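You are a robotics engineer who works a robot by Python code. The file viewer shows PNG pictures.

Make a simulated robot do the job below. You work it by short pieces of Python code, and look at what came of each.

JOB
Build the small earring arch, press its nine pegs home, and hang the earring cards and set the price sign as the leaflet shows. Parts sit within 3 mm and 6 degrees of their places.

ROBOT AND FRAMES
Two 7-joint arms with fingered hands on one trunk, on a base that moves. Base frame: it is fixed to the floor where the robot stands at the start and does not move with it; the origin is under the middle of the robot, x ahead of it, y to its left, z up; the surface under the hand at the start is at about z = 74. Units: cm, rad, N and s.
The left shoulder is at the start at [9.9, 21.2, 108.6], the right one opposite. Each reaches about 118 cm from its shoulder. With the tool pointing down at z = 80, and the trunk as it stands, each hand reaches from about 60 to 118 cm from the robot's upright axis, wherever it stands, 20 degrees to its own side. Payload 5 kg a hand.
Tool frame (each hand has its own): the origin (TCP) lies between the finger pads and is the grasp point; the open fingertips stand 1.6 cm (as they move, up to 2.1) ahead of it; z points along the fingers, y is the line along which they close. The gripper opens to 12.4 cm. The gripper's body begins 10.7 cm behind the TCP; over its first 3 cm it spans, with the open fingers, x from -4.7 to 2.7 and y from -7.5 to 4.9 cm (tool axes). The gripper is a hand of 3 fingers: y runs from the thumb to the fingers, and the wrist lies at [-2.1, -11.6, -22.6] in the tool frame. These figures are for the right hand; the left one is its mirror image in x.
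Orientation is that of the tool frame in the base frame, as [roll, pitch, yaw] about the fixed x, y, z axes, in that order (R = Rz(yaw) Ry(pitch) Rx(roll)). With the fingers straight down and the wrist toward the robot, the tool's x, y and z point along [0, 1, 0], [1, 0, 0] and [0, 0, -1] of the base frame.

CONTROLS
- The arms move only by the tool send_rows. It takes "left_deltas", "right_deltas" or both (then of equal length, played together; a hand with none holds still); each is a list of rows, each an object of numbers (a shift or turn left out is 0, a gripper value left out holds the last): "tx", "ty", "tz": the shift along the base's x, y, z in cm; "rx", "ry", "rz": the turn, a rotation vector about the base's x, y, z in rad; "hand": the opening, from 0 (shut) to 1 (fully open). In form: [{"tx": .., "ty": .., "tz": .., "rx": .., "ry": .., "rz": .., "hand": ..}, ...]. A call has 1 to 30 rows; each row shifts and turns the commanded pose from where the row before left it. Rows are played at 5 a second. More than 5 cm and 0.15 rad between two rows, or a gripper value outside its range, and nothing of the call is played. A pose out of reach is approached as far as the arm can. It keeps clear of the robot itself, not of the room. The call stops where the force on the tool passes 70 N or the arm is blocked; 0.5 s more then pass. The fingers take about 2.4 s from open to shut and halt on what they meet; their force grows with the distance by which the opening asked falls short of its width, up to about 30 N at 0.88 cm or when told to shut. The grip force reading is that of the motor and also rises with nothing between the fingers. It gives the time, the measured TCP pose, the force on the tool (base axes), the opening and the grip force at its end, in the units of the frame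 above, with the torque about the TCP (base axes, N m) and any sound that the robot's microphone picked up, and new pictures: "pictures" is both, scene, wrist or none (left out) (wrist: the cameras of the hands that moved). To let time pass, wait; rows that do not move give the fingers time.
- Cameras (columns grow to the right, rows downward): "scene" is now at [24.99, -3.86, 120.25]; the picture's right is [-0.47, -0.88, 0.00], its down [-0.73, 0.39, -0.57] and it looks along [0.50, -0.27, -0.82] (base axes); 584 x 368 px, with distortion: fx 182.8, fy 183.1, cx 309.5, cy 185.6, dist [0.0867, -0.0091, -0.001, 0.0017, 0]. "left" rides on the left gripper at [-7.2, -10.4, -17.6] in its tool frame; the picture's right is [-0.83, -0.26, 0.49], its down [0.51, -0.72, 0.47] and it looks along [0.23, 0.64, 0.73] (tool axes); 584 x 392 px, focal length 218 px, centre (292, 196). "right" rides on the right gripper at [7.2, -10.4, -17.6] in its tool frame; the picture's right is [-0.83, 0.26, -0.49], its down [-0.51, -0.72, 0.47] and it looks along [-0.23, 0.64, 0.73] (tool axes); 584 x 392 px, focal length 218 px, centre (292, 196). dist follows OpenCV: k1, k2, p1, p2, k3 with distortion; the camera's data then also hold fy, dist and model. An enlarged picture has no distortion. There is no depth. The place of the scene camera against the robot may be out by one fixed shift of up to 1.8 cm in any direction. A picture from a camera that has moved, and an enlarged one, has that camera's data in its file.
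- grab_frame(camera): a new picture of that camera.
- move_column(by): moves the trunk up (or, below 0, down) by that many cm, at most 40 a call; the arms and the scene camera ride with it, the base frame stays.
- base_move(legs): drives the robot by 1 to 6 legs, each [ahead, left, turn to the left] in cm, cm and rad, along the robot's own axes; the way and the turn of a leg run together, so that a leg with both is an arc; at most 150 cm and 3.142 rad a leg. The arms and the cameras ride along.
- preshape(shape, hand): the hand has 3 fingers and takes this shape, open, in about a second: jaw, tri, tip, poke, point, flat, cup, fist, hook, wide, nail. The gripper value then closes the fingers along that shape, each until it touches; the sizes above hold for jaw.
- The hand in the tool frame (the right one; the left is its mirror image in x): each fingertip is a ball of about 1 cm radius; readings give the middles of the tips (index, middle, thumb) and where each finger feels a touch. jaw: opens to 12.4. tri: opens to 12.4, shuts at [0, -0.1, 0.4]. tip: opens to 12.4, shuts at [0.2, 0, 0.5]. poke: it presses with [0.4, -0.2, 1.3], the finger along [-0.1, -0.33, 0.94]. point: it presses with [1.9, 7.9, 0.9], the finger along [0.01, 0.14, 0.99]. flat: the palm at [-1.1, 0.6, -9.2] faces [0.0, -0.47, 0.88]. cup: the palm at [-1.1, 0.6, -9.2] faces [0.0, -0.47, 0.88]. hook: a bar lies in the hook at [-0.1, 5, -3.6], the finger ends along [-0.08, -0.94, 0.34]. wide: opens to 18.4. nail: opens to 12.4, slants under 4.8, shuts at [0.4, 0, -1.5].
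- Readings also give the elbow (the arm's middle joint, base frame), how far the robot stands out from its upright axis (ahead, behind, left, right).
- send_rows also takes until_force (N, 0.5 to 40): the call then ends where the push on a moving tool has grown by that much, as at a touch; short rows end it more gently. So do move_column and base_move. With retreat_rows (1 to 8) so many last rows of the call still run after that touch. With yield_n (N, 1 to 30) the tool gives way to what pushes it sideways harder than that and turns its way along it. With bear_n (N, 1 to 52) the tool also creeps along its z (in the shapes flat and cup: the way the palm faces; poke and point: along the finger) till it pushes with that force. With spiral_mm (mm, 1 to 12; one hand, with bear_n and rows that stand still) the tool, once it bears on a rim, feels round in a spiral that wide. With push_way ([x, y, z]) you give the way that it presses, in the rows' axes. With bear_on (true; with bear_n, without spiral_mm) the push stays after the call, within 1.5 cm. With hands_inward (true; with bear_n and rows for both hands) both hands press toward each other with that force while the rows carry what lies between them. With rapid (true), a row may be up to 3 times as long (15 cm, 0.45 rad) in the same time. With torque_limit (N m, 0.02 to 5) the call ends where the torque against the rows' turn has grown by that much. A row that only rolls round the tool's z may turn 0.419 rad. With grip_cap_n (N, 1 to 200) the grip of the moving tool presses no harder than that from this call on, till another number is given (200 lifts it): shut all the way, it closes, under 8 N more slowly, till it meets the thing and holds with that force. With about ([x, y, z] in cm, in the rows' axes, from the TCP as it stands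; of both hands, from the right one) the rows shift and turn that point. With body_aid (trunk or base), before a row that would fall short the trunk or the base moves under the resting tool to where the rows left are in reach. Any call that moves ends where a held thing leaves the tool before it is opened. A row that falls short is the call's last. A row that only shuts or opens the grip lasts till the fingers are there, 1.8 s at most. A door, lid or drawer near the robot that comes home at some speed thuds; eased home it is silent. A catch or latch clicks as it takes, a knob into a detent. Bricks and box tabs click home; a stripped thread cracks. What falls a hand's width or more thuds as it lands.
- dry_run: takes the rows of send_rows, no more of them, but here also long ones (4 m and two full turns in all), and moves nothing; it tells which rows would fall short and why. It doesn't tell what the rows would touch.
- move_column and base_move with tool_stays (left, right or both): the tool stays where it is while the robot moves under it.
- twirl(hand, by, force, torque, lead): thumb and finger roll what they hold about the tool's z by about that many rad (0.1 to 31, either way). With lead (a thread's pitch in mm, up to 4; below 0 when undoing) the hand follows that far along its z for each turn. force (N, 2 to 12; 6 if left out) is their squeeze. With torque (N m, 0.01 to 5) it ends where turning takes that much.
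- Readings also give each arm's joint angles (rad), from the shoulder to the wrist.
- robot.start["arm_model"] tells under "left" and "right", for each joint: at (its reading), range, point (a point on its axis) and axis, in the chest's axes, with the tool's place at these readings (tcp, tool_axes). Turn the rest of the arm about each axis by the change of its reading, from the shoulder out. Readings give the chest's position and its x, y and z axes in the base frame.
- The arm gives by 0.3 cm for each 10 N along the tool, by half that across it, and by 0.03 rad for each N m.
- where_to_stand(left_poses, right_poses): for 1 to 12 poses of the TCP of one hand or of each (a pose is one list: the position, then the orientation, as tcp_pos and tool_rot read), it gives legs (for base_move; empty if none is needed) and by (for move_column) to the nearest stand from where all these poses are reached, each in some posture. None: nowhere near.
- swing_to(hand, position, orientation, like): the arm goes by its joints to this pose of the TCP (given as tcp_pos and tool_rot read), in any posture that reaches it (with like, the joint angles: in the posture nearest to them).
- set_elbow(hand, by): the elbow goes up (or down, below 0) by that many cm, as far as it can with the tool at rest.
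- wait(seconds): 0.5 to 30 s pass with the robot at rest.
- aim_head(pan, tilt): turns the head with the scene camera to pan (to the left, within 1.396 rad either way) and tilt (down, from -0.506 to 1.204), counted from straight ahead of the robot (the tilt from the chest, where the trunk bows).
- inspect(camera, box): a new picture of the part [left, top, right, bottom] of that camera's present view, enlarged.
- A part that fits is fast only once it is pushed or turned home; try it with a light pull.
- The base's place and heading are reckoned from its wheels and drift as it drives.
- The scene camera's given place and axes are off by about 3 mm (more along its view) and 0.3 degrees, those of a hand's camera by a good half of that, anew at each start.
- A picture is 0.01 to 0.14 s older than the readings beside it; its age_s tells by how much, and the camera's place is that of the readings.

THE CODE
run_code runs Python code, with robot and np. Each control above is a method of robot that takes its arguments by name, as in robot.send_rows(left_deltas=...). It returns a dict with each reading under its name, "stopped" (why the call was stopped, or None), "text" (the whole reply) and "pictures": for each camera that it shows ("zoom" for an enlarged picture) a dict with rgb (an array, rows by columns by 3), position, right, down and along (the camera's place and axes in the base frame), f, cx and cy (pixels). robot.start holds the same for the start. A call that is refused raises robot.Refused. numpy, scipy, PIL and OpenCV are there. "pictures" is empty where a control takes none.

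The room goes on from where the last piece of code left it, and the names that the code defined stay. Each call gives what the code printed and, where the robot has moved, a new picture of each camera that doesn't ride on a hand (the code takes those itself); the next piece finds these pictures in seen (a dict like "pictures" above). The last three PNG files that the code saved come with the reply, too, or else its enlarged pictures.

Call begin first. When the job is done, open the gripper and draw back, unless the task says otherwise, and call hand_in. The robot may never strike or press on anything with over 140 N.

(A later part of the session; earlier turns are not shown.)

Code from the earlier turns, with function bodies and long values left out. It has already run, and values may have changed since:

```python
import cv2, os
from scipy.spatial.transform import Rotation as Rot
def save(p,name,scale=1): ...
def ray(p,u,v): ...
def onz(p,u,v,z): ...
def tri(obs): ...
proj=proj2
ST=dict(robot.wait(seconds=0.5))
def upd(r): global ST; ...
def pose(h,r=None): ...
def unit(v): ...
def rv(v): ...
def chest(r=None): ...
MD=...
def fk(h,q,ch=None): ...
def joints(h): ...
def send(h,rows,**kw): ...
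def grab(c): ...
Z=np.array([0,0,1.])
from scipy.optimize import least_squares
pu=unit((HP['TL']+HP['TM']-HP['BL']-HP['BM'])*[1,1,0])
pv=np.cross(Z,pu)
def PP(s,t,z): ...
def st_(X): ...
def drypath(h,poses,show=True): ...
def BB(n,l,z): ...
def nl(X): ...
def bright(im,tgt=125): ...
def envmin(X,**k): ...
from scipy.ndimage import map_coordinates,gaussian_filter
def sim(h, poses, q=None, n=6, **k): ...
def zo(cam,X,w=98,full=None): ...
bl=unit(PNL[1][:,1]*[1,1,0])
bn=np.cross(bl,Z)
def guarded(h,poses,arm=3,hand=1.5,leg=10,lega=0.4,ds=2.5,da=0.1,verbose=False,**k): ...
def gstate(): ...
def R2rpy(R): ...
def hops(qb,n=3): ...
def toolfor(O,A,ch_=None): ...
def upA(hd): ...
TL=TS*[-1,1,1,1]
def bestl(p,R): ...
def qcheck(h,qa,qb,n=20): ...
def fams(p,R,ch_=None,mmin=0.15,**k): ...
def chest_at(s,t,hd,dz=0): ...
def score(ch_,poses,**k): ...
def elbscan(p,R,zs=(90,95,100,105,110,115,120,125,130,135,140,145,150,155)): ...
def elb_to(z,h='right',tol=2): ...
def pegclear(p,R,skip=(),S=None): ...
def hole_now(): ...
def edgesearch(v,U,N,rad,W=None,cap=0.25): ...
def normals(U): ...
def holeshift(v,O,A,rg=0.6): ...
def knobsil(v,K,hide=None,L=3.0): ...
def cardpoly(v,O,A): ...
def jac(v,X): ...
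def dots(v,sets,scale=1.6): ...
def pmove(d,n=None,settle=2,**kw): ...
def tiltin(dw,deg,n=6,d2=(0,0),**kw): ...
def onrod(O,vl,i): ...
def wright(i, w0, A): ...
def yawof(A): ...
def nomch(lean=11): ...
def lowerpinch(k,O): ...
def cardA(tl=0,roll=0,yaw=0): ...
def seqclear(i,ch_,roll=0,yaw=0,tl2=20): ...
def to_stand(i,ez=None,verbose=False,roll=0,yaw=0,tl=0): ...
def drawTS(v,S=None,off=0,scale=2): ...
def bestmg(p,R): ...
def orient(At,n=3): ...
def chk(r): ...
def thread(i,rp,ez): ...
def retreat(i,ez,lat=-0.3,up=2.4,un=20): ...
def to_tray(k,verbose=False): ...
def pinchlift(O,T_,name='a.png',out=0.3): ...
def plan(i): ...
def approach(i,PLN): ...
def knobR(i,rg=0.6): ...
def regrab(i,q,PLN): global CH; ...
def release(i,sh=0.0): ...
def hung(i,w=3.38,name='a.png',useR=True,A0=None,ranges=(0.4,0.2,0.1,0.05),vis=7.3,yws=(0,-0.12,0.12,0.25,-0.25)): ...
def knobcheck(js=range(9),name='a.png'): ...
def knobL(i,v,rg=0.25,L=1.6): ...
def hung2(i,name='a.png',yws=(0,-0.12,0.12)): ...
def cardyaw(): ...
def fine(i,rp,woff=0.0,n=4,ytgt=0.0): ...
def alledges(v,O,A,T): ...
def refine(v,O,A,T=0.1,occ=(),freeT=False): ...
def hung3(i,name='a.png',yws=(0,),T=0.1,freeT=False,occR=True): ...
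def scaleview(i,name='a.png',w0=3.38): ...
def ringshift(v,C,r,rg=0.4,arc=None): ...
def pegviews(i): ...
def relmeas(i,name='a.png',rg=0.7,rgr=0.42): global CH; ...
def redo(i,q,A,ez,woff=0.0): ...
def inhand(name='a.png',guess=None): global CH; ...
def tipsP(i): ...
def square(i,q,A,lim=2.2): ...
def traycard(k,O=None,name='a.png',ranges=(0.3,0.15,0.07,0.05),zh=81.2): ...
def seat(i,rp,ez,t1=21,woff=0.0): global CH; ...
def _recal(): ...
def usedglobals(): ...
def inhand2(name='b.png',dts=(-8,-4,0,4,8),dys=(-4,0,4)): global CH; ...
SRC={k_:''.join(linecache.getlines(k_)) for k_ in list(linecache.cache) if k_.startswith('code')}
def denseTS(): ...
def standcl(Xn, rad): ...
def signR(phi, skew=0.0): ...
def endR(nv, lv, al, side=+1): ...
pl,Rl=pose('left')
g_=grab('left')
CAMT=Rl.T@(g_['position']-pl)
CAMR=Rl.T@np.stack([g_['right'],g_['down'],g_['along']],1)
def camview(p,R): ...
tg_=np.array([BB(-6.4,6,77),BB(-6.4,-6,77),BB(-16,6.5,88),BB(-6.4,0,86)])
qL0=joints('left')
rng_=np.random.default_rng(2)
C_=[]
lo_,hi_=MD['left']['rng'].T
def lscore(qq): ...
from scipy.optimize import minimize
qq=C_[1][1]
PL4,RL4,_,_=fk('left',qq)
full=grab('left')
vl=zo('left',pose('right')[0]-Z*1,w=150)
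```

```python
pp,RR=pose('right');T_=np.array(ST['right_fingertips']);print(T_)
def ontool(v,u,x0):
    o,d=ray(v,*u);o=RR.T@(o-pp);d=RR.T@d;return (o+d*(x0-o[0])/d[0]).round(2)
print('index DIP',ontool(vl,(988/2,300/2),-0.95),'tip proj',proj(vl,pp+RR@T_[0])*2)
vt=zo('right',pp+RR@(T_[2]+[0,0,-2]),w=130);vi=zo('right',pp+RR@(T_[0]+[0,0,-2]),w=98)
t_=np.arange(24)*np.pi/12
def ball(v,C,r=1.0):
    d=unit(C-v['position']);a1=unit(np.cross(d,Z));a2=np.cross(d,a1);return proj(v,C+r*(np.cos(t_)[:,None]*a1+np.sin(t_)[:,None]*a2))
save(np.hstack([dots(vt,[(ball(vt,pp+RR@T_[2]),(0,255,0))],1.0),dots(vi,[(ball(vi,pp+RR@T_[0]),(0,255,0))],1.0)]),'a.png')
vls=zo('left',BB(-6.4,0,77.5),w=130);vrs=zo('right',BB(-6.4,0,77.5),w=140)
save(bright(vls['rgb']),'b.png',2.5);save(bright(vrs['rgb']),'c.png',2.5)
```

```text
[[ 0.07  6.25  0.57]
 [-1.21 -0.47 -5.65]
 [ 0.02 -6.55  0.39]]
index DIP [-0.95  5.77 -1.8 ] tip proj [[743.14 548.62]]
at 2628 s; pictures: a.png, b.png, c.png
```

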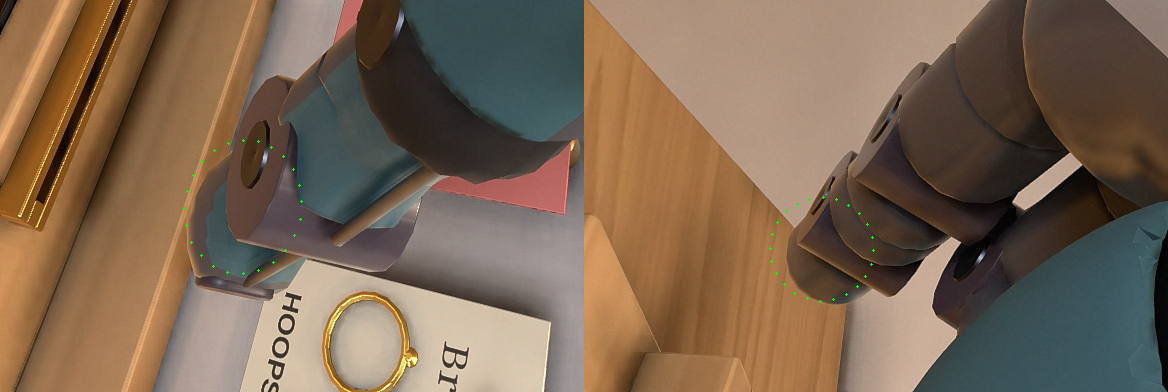

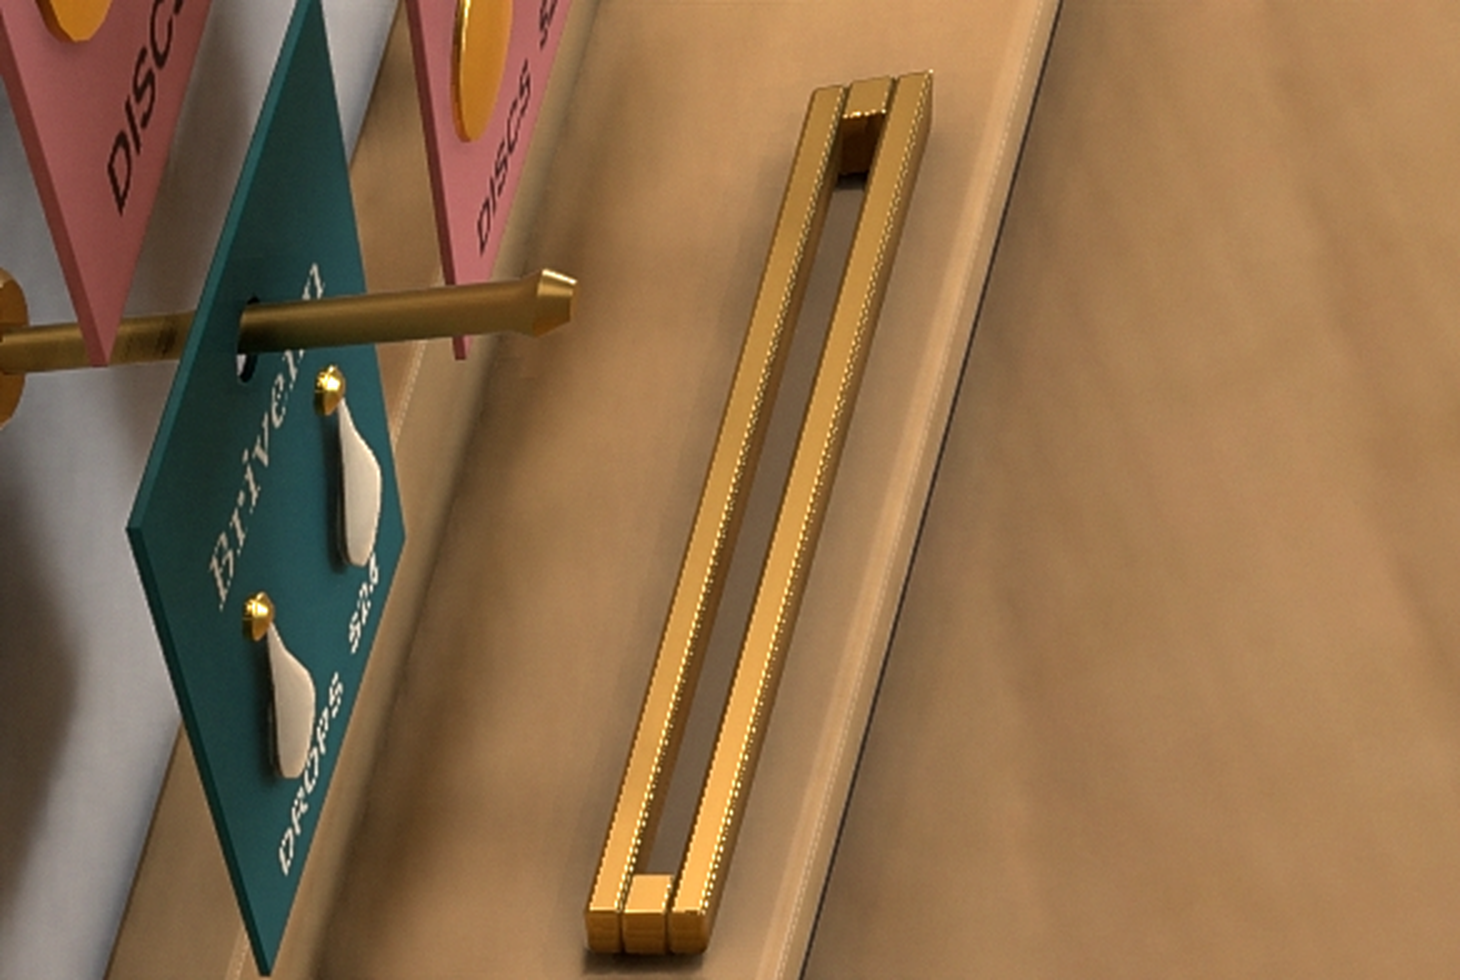

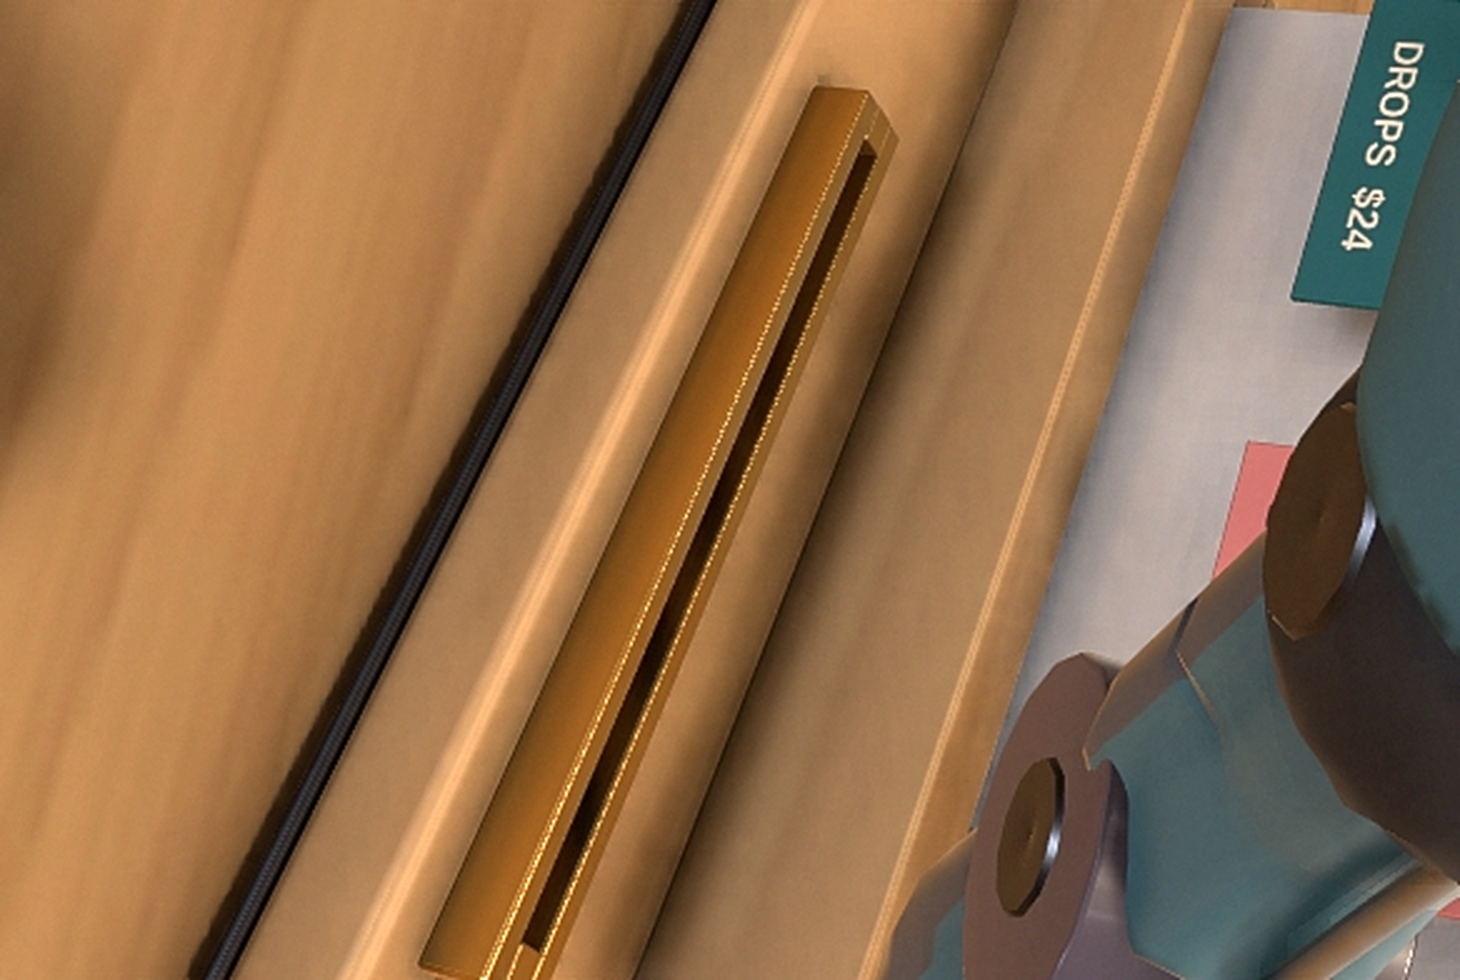

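```python
guarded('right',[(BB(-13,5,85),endR(bn,bl,60,1))],arm=4,hand=3,leg=8,lega=0.35,verbose=True);upd(robot.wait(seconds=0.5))
def fingerpic():
    pp,RR=pose('right');T_=np.array(ST['right_fingertips']);v=zo('left',pp+RR@[0,0,-1.5],w=210)
    ims=dots(v,[(ball(v,pp+RR@T_[k_]),(0,255,0)) for k_ in (0,2)],1.25);return ims,(v,pp,RR,T_)
FP={};ims=[]
for sh,op in (('tip',0.88),('jaw',0.88),('wide',0.6),('nail',0.88)):
    if sh!='tip': upd(robot.preshape(shape=sh,hand='right'))
    send('right',[{'hand':op},{},{}]);upd(robot.wait(seconds=1.0));print(sh,ST['right_opening'] if 'right_opening' in ST else '',ST['right_fingertips']);gstate()
    im,FP[sh]=fingerpic();ims.append(im)
save(np.vstack([np.hstack(ims[:2]),np.hstack(ims[2:])]),'a.png')
```

```text
[ 1.32 -0.02 -1.73  1.46 -0.15 -1.44  0.47] (9.4, 8.9) pred 9.2
tip 11.08 [[-0.13, 6.33, 0.51], [-1.27, -0.44, -5.63], [0.02, -6.55, 0.39]]
  op 11.08 gf 0.1 None [-0.13, 6.33, 0.51] [0.02, -6.55, 0.39] [0.18, 0.06, 0.05] z 85.15
jaw 10.98 [[0.76, 6.41, 0.48], [-1.64, 6.32, 0.48], [0.02, -6.62, 0.42]]
  op 10.98 gf 0.1 None [0.76, 6.41, 0.48] [0.02, -6.62, 0.42] [0.25, 0.11, 0.24] z 85.15
wide 11.07 [[0.77, 6.42, 0.47], [-1.61, 6.54, 0.47], [0.0, -6.69, 0.39]]
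  op 11.07 gf 0.0 None [0.77, 6.42, 0.47] [0.0, -6.69, 0.39] [-0.17, -0.07, -0.02] z 85.15
nail 11.31 [[0.11, 4.33, 0.9], [-1.33, -0.19, -7.1], [-0.02, -5.32, 0.64]]
  op 11.31 gf 12.1 None [0.11, 4.33, 0.9] [-0.02, -5.32, 0.64] [-0.05, -0.02, 0.33] z 85.15
at 2642 s; pictures: scene, a.png
```

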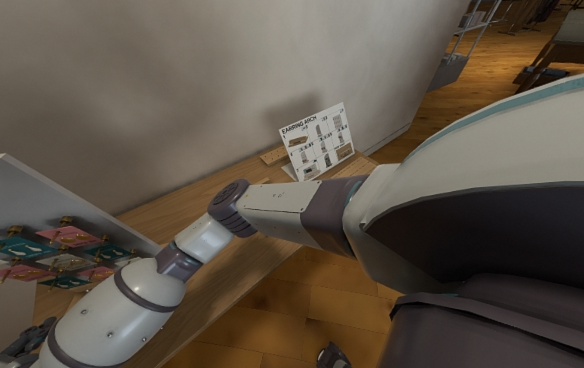

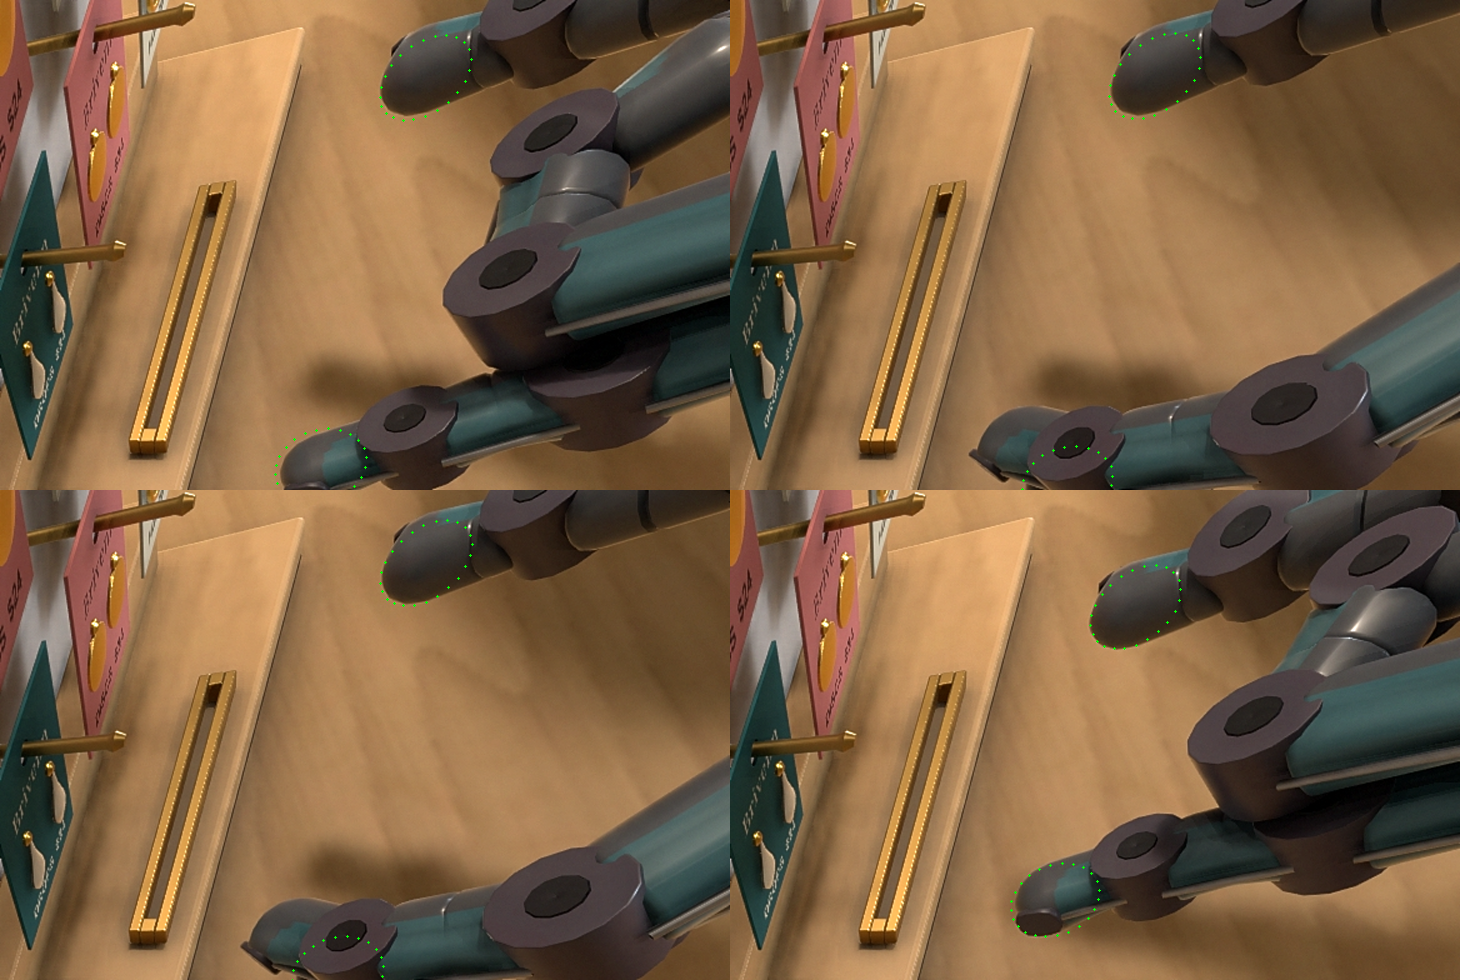

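```python
def ontool2(key,u,x0):
    v,pp,RR,T_=FP[key];o,d=ray(v,u[0]/1.25,u[1]/1.25);o=RR.T@(o-pp);d=RR.T@d;return (o+d*(x0-o[0])/d[0]).round(2)
print('tip: idx tip',ontool2('tip',(325,475),-0.13),'DIP',ontool2('tip',(405,418),-1.18),'thumb tip',ontool2('tip',(428,72),0.02),'IP',ontool2('tip',(531,-3),-1.25))
print('jaw: mid tip',ontool2('jaw',(290,450),-1.64),'DIP',ontool2('jaw',(345,442),-2.7),'PIP',ontool2('jaw',(560,405),-2.85),'thumb IP',ontool2('jaw',(533,-3),-1.25))
print('nail: idx DIP',ontool2('nail',(405,354),-0.95),'thumb IP',ontool2('nail',(515,37),-1.25))
upd(robot.preshape(shape='tip',hand='right'));send('right',[{'hand':0.88},{},{}]);upd(robot.wait(seconds=1.0));gstate()
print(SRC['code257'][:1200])
```

```text
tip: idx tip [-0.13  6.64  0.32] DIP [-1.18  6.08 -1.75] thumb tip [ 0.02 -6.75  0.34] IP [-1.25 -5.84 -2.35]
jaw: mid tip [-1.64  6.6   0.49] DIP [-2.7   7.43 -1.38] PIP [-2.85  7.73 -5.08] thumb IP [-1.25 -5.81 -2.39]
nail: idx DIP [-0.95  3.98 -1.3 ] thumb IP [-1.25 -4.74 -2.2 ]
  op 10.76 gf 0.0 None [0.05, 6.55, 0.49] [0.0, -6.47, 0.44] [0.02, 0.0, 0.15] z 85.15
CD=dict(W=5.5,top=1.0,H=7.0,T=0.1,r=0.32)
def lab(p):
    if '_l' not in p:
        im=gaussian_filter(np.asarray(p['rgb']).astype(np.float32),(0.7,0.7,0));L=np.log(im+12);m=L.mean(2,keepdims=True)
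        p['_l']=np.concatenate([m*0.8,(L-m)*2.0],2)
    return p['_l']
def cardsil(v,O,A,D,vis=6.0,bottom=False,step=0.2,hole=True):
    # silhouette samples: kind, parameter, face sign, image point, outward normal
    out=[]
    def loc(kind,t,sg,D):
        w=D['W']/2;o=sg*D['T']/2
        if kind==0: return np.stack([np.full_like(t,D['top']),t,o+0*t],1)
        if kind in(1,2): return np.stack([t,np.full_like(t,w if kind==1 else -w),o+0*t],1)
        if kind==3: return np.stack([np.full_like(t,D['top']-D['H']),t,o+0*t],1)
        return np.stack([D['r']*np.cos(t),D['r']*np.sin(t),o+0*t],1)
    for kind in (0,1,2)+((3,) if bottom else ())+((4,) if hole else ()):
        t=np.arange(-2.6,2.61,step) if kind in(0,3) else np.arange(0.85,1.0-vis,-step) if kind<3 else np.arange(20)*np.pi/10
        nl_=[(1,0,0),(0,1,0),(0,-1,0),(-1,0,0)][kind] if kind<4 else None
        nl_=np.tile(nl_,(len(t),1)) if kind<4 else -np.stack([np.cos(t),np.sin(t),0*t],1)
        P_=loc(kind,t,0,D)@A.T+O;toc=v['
at 2645 s; pictures: scene
```

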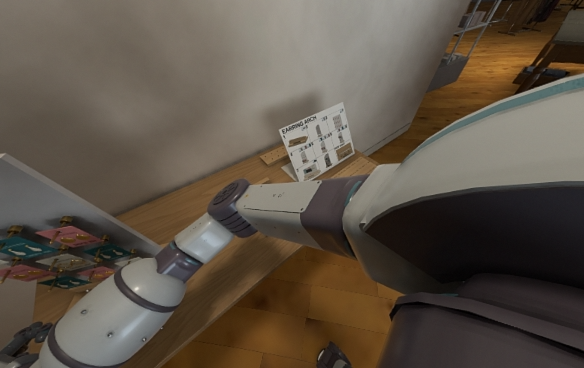

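```python
AL_=55
def yawR(deg): 
    nv=rv(Z*np.radians(deg))@pu;return endR(nv,np.cross(Z,nv),AL_,1)
yb=np.degrees(np.arctan2(bn@pv,bn@pu));print(yb,st_(np.array([-16.9,2.27,0])))
def route(y1,y2,y3): return [(BB(-14,0,86),yawR(yb)),(PP(-17,34,87),yawR(yb+5)),(PP(-9,18,87),yawR(y1)),(PP(-9,-5,87),yawR(y2)),(PP(-19,-28,87),yawR(y3)),(PP(-24,-51.7,86),yawR(0))]
for ys in ((-10,-5,0),(0,0,0),(-20,-25,-15)):
    print(ys);RSN=route(*ys)
    for k_ in range(1,7): o_=sim('right',RSN[:k_]);print('  ',o_['arm'],o_['hand'],o_['mg'],o_['err'],o_['q'].round(2),fk('right',o_['q'])[2][3].round(0))
```

```text
-24.217434637054918 [-70.12  20.58   0.  ]
(-10, -5, 0)
   9.4 8.9 0.4 0.0 [ 1.31  0.08 -1.7   1.65 -0.1  -1.49  0.48] [ 29. -17. 107.]
   9.4 7.3 0.33 0.0 [ 1.3   0.53 -1.83  2.18 -0.24 -1.52  0.51] [ 25. -38. 109.]
   9.4 7.3 0.27 0.0 [ 1.42  0.99 -1.91  2.23 -0.33 -0.97  0.53] [ 16. -55. 120.]
   9.4 7.3 0.26 0.0 [ 1.37  1.5  -1.9   2.18 -0.82 -0.4   0.87] [ -4. -66. 129.]
   9.4 7.2 0.26 0.0 [ 1.14  1.85 -1.85  1.97 -2.35 -0.54  2.28] [-17. -66. 139.]
   9.4 4.6 0.26 0.0 [ 1.01  1.81 -1.94  1.42 -2.51 -1.08  2.53] [-16. -66. 139.]
(0, 0, 0)
   9.4 8.9 0.4 0.0 [ 1.31  0.08 -1.7   1.65 -0.1  -1.49  0.48] [ 29. -17. 107.]
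   9.4 7.3 0.33 0.0 [ 1.3   0.53 -1.83  2.18 -0.24 -1.52  0.51] [ 25. -38. 109.]
   9.4 7.3 0.27 0.0 [ 1.47  1.05 -1.95  2.21 -0.38 -0.74  0.51] [ 15. -57. 122.]
   9.4 7.3 0.27 0.0 [ 1.34  1.51 -1.85  2.15 -1.01 -0.29  1.02] [ -4. -66. 129.]
   9.4 7.2 0.27 0.0 [ 1.1   1.84 -1.82  1.97 -2.33 -0.55  2.26] [-17. -66. 139.]
   9.4 4.6 0.27 0.0 [ 0.97  1.81 -1.91  1.42 -2.5  -1.09  2.52] [-15. -66. 139.]
(-20, -25, -15)
   9.4 8.9 0.4 0.0 [ 1.31  0.08 -1.7   1.65 -0.1  -1.49  0.48] [ 29. -17. 107.]
   9.4 7.3 0.33 0.0 [ 1.3   0.53 -1.83  2.18 -0.24 -1.52  0.51] [ 25. -38. 109.]
   9.4 7.3 0.28 0.0 [ 1.38  0.91 -1.86  2.23 -0.28 -1.2   0.56] [ 18. -53. 117.]
   9.4 7.3 0.23 0.0 [ 1.36  1.39 -1.91  2.26 -0.49 -0.86  0.73] [  0. -65. 126.]
   9.4 7.3 0.23 0.0 [ 1.33  1.87 -2.03  2.09 -1.73 -0.44  1.76] [-20. -66. 137.]
   9.4 4.6 0.23 0.0 [ 1.02  1.81 -1.94  1.42 -2.52 -1.08  2.53] [-16. -66. 138.]
at 2645 s; pictures: none, as the robot has not moved
```

```python
RSN=route(-10,-5,0);RSN[1]=(PP(-18.5,34,87),RSN[1][1]);RSN[5]=(PP(-26,-51.7,87),yawR(0))
for w_ in RSN:
    guarded('right',[w_],arm=4,hand=3,leg=12,lega=0.3,verbose=True)
upd(robot.wait(seconds=0.5));print(ST['right_elbow'])
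fr=grab('right'); save(cv2.resize(bright(fr['rgb']),None,fx=2,fy=2),'b.png')
vs_=zo('scene',PP(-23.6,-51.7,80),w=80);save(bright(vs_['rgb']),'a.png',2)
```

```text
[ 1.3   0.09 -1.69  1.65 -0.1  -1.48  0.47] (10.5, 9.4) pred 9.6
   [ 1.3   0.3  -1.75  1.96 -0.15 -1.54  0.5 ] (17.2, 8.4) pred 12.3
   [ 1.28  0.51 -1.83  2.2  -0.26 -1.57  0.51] (21.2, 10.0) pred 19.9
   [ 1.36  0.75 -1.89  2.25 -0.29 -1.29  0.53] (22.3, 10.5) pred 21.8
   [ 1.43  0.99 -1.92  2.23 -0.34 -0.98  0.54] (22.0, 13.8) pred 22.0
   [ 1.41  1.27 -1.92  2.24 -0.48 -0.68  0.6 ] (22.2, 11.6) pred 22.0
   [ 1.32  1.5  -1.84  2.18 -0.79 -0.39  0.85] (21.2, 11.7) pred 20.9
   [ 1.28  1.66 -1.85  2.15 -1.4  -0.32  1.4 ] (17.5, 11.9) pred 17.5
   [ 1.25  1.77 -1.89  2.07 -2.06 -0.37  2.01] (15.1, 11.4) pred 15.3
   [ 1.08  1.84 -1.81  1.96 -2.32 -0.56  2.25] (15.8, 6.9) pred 15.2
   [ 1.03  1.87 -1.85  1.82 -2.44 -0.73  2.38] (17.3, 5.9) pred 16.3
   [ 1.    1.88 -1.87  1.67 -2.49 -0.9   2.44] (18.7, 5.5) pred 17.7
   [ 0.97  1.85 -1.93  1.46 -2.5  -1.1   2.5 ] (20.2, 6.3) pred 19.2
[-16.06, -66.1, 139.96]
at 2666 s; pictures: scene, b.png, a.png
```

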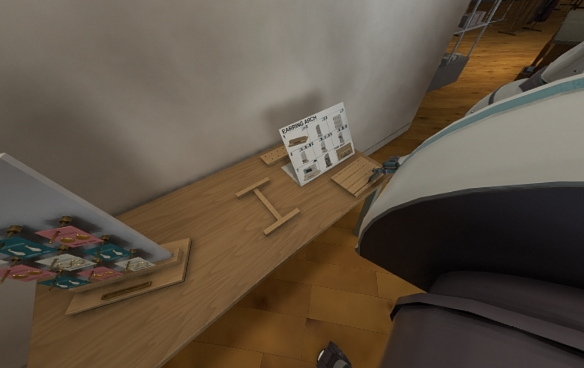

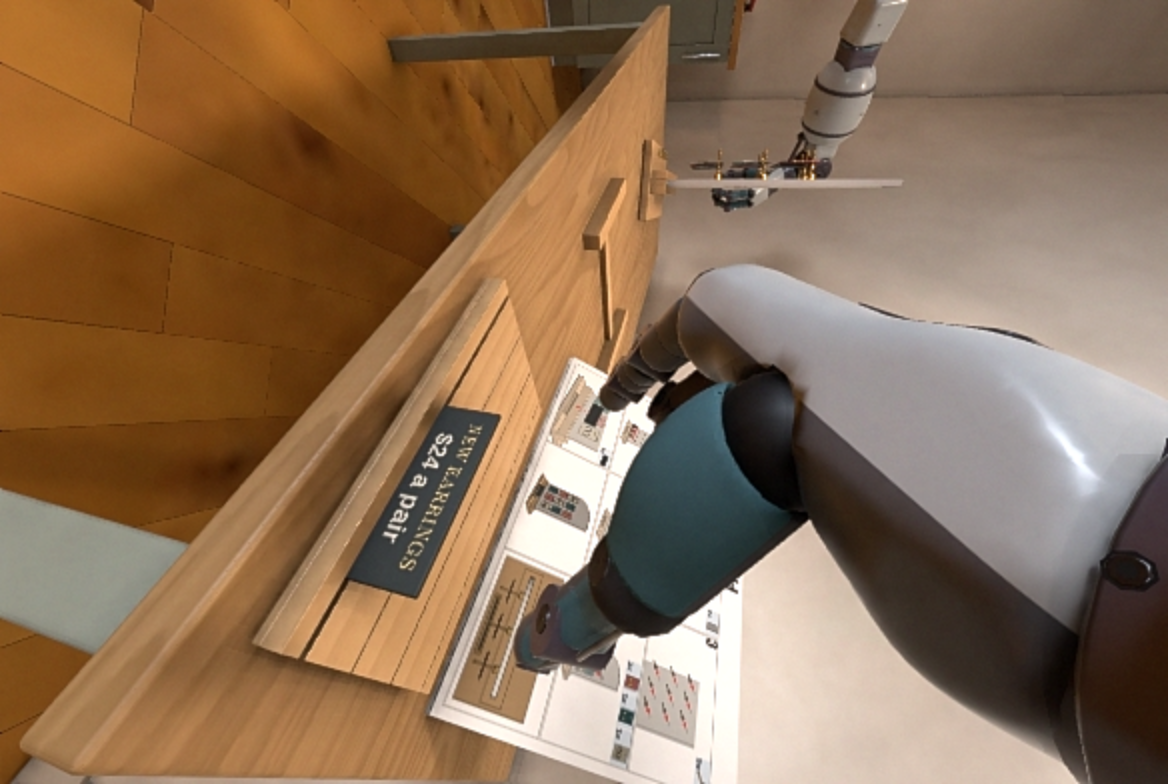

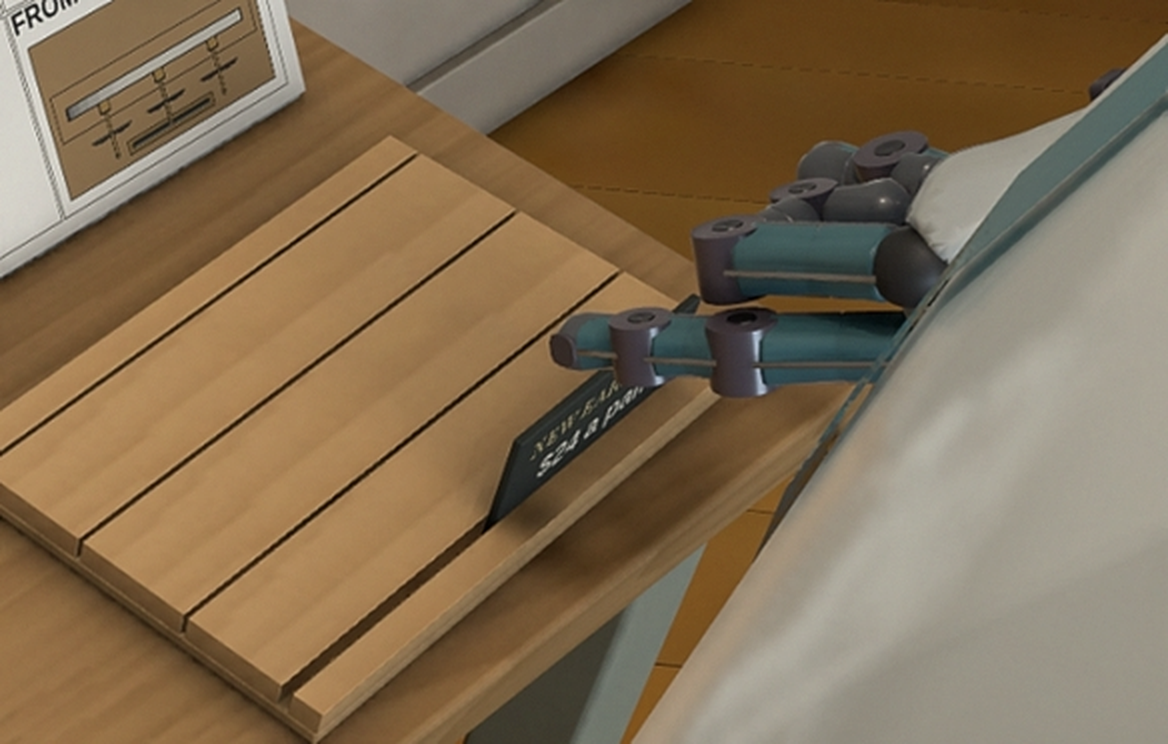

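```python
SC0=PP(-23.6,-51.7,78.3)
SV_=[zo('right',SC0,w=175)]
for X_,al in ((PP(-18,-51.7,92),30),(PP(-22,-44,90),45)):
    guarded('right',[(X_,endR(pu,pv,al,1))],arm=4,hand=3,leg=12,lega=0.3,verbose=True);upd(robot.wait(seconds=0.7));SV_.append(zo('right',SC0,w=175))
for v_,nm in zip(SV_,'abc'): save(bright(v_['rgb']),nm+'.png',2);print(st_(v_['position']))
```

```text
[ 0.65  1.88 -1.53  1.46 -2.66 -0.99  2.85] (21.2, 8.3) pred 20.3
   [-0.1   1.98 -0.98  1.38 -2.53 -1.11  3.01] (24.4, 11.9) pred 22.1
   [ 0.02  2.   -1.17  1.7  -2.2  -1.03  2.45] (21.6, 9.1) pred 21.5
[-44.35 -61.57  90.99]
[-32.87 -62.03 103.32]
[-39.24 -53.86  97.34]
at 2671 s; pictures: scene, a.png, b.png, c.png
```

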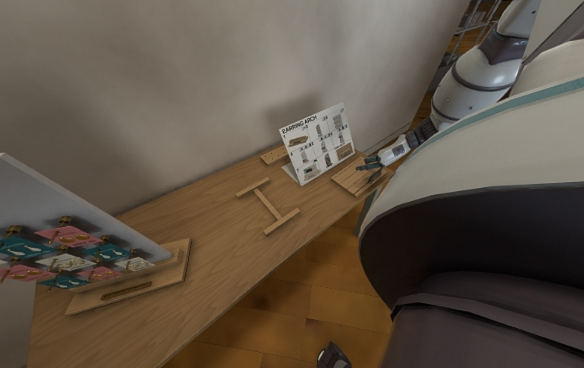

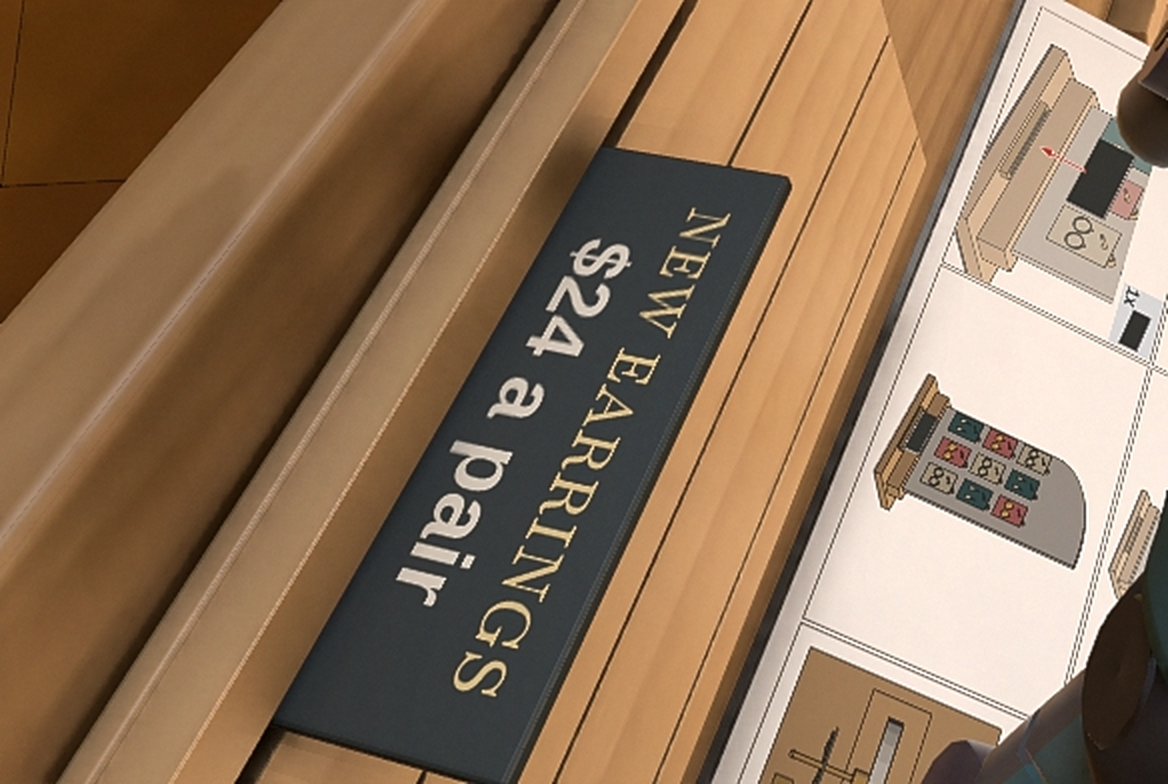

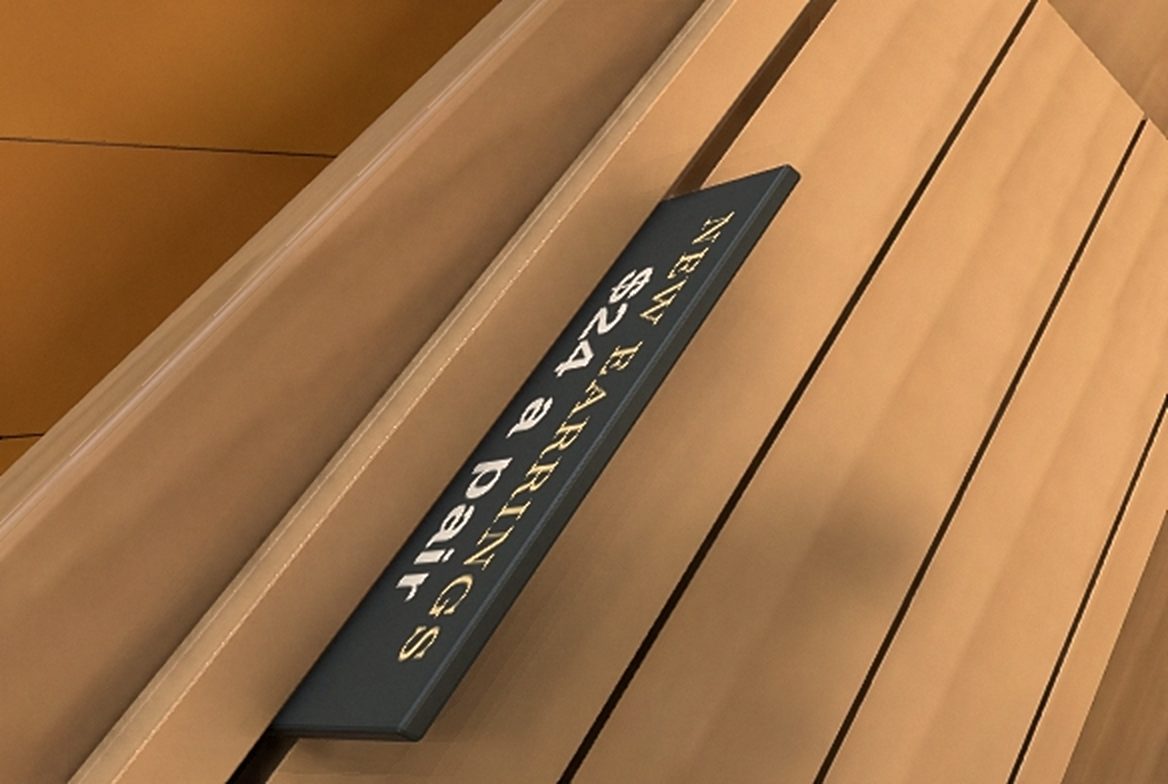

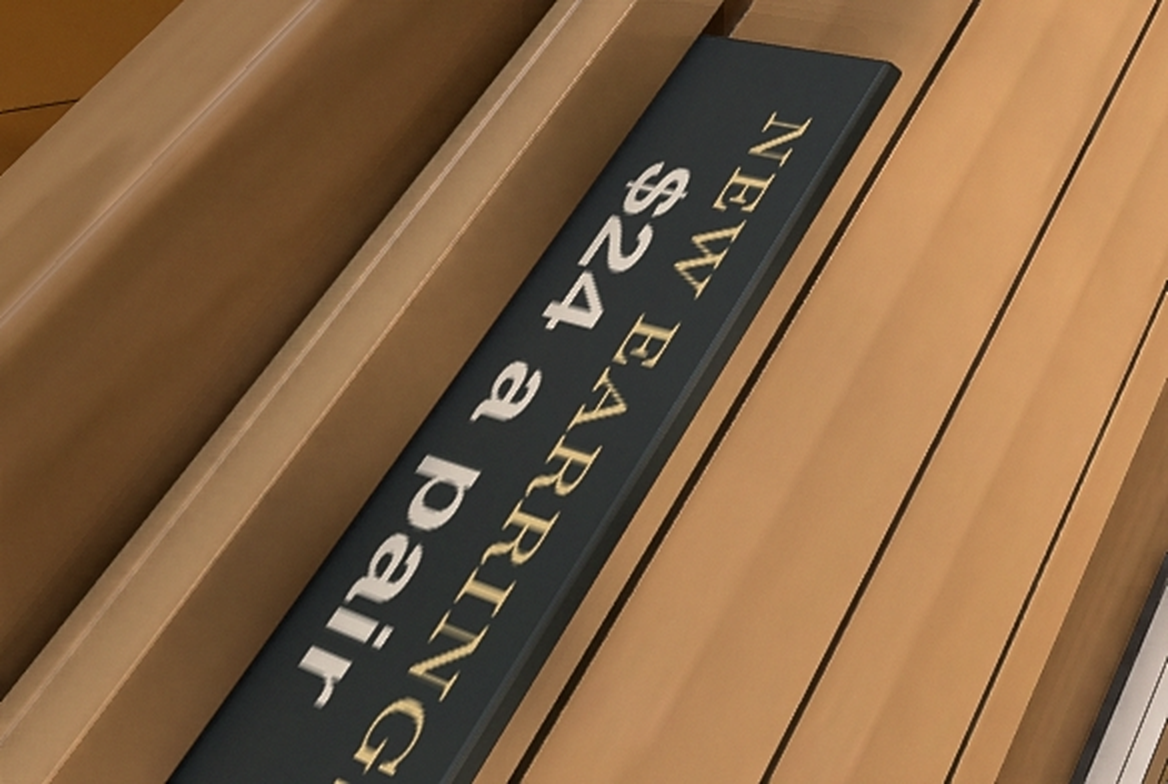

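```python
for nm,us in (('tbl',[(791,180),(801,177),(902,72)]),('tfl',[(783,176),(786,163),(886,60)]),('gl',[(602,147),(663,200),(703,35)]),('gr',[(274,722),(272,725),None])):
    X_,e_=tri([(v_,u[0]/2,u[1]/2) for v_,u in zip(SV_,us) if u]);print(nm,st_(X_).round(2),np.round(e_,2))
X_,_=tri([(v_,u[0]/2,u[1]/2) for v_,u in zip(SV_,[(791,180),(801,177),(902,72)])]);zt=X_[2]
for u in ((801,177),(786,163),(418,742),(398,732)): print(st_(onz(SV_[1],u[0]/2,u[1]/2,zt)).round(2))
# box silhouette fitter; frame A=(up,left,out), O = middle of the top face
SD=dict(L=11.0,H=4.5,T=0.4)
def boxedges(D):
    lo=np.array([-D['H'],-D['L']/2,-D['T']/2]);hi=np.array([0,D['L']/2,D['T']/2]);E=[]
    for ax in range(3):
        o1,o2=[k_ for k_ in range(3) if k_!=ax]
        for s1 in (0,1):
            for s2 in (0,1):
                a_=lo.copy();a_[o1]=(lo,hi)[s1][o1];a_[o2]=(lo,hi)[s2][o2];b_=a_.copy();b_[ax]=hi[ax]
                E.append((a_,b_,np.eye(3)[o1]*(2*s1-1),np.eye(3)[o2]*(2*s2-1)))
    return E
def boxsil(v,O,A,D,step=0.2,zmin=None,occ=()):
    out=[];cl=A.T@(v['position']-O)
    for j,(a_,b_,n1,n2) in enumerate(boxedges(D)):
        if ((cl-a_)@n1>0)==((cl-a_)@n2>0): continue
        L_=np.linalg.norm(b_-a_);t=(np.arange(0.15,L_-0.1,step) if L_>1 else np.array([0.5*L_]))/L_;X=(a_+t[:,None]*(b_-a_))@A.T+O
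        U=proj(v,X);T2=proj(v,X+A@unit(b_-a_)*0.05)-U;T2/=np.linalg.norm(T2,axis=1)[:,None];N=T2[:,::-1]*[1,-1]
        uc=proj(v,O-A[:,0]*D['H']/2)[0];N*=np.sign(((U-uc)*N).sum(1))[:,None];H_,W_=v['rgb'].shape[:2]
        ok=(U[:,0]>4)&(U[:,0]<W_-4)&(U[:,1]>4)&(U[:,1]<H_-4)
        if zmin is not None: ok&=X[:,2]>zmin
        d=X-v['position'];Ln=np.linalg.norm(d,axis=1);d/=Ln[:,None]
        for cc,rr in occ: ok&=~((np.linalg.norm(np.cross(cc-v['position'],d),axis=1)<rr)&((cc-v['position'])@d.T<Ln+0.3*rr))
        if ok.any(): out.append((j,t[ok],U[ok],N[ok]))
    return out
def darkmap(v):
    if '_d' not in v:
        im=gaussian_filter(np.asarray(v['rgb']).astype(np.float32),(0.6,0.6,0))
        v['_d']=np.clip((im[...,0]-im[...,2]*0.9)/np.maximum(np.percentile(im[...,0]-im[...,2]*0.9,75),10),-0.2,1.2)
    return v['_d']
def fitbox(views,O,A,D,free=(),ranges=(0.5,0.25,0.12,0.06),zmin=None,occ=(),prior=(0.01,0.05)):
    D=dict(D);O0,A0=O,A
    for rg in ranges:
        ob=[]
        for v in views:
            k_=((O-v['position'])@v['along'])/v['f'];M=darkmap(v)
            for j,t,U,N in boxsil(v,O,A,D,zmin=zmin,occ=occ):
                o=np.arange(-rg/k_-1.5,rg/k_+1.51,0.25);Pp=U[:,None]+N[:,None]*o[None,:,None]-0.5
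                pr_=map_coordinates(M,[Pp[...,1],Pp[...,0]],order=1,mode='nearest');g=np.gradient(gaussian_filter(pr_,(0,2)),axis=1)*4
                g2=g*(pr_<0.75);jj=g2.argmax(1);ok=(g[np.arange(len(jj)),jj]>0.04)&(jj>0)&(jj<len(o)-1)
                if ok.any(): ob.append((v,j,t[ok],(U+N*o[jj][:,None])[ok],N[ok],k_))
        def mk(x):
            D2=dict(D)
            for i,k in enumerate(free): D2[k]=D[k]+x[6+i]
            return O+x[:3],rv(x[3:6])@A,D2
        def f(x):
            O2,A2,D2=mk(x);E=boxedges(D2);r=[((proj(v,(E[j][0]+t[:,None]*(E[j][1]-E[j][0]))@A2.T+O2)-T_)*N).sum(1)*k_ for v,j,t,T_,N,k_ in ob]
            return np.concatenate(r+[(O2-O0)*prior[0],Rot.from_matrix(A2@A0.T).as_rotvec()*prior[1],x[6:]*0.02])
        s=least_squares(f,np.zeros(6+len(free)),loss='cauchy',f_scale=max(rg/5,0.012));O,A,D=mk(s.x)
    r=s.fun[:-6-len(free)];return O,A,D,float(np.median(np.abs(r))),int((np.abs(r)<0.03).sum())
def drawbox(v,O,A,D,scale=1.5,extra=(),**k):
    im=cv2.resize(bright(v['rgb'],115),None,fx=scale,fy=scale,interpolation=cv2.INTER_CUBIC)
    for U,col in [(o_[2],(0,255,0)) for o_ in boxsil(v,O,A,D,**k)]+list(extra):
        for u in U*scale-0.5: cv2.circle(im,(int(round(u[0])),int(round(u[1]))),1,col,-1)
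    return im
def angs(A,nv,lv): return 'yaw %.2f tilt %.1f roll %.2f'%(np.degrees(np.arctan2(-A[:,1]@nv,A[:,1]@lv)),np.degrees(np.arcsin(-A[:,0]@nv)),np.degrees(np.arcsin(A[2,1])))
A0_=np.stack([Z,pv,-pu],1);O0_=X_-pv*5.5-pu*0.2
Os,As,Ds,e_,ni_=fitbox(SV_,O0_,A0_,SD,free=('L','T'),zmin=zt-3.2);print(st_(Os),angs(As,pu,pv),Ds,e_,ni_)
save(np.vstack([np.hstack([drawbox(v_,Os,As,Ds,1.25,zmin=zt-3.2) for v_ in pair]) for pair in (SV_[:2],SV_[1:])]),'a.png')
```

```text
tbl [-23.59 -46.63  79.84] [0.04 0.07 0.03]
tfl [-23.94 -46.7   79.83] [0.07 0.04 0.07]
gl [-23.98 -46.77  76.07] [0.06 0.06 0.09]
gr [-23.49 -57.65  76.19] [0.02 0.02]
[-23.6  -46.72  79.84]
[-23.98 -46.73  79.84]
[-23.04 -57.6   79.84]
[-23.36 -57.61  79.84]
[-23.47 -52.12  79.97] yaw 2.93 tilt -0.2 roll -0.16 {'L': np.float64(11.051860301994544), 'H': 4.5, 'T': np.float64(0.21729574682889558)} 0.003968545312510782 202
at 2671 s; pictures: a.png
```

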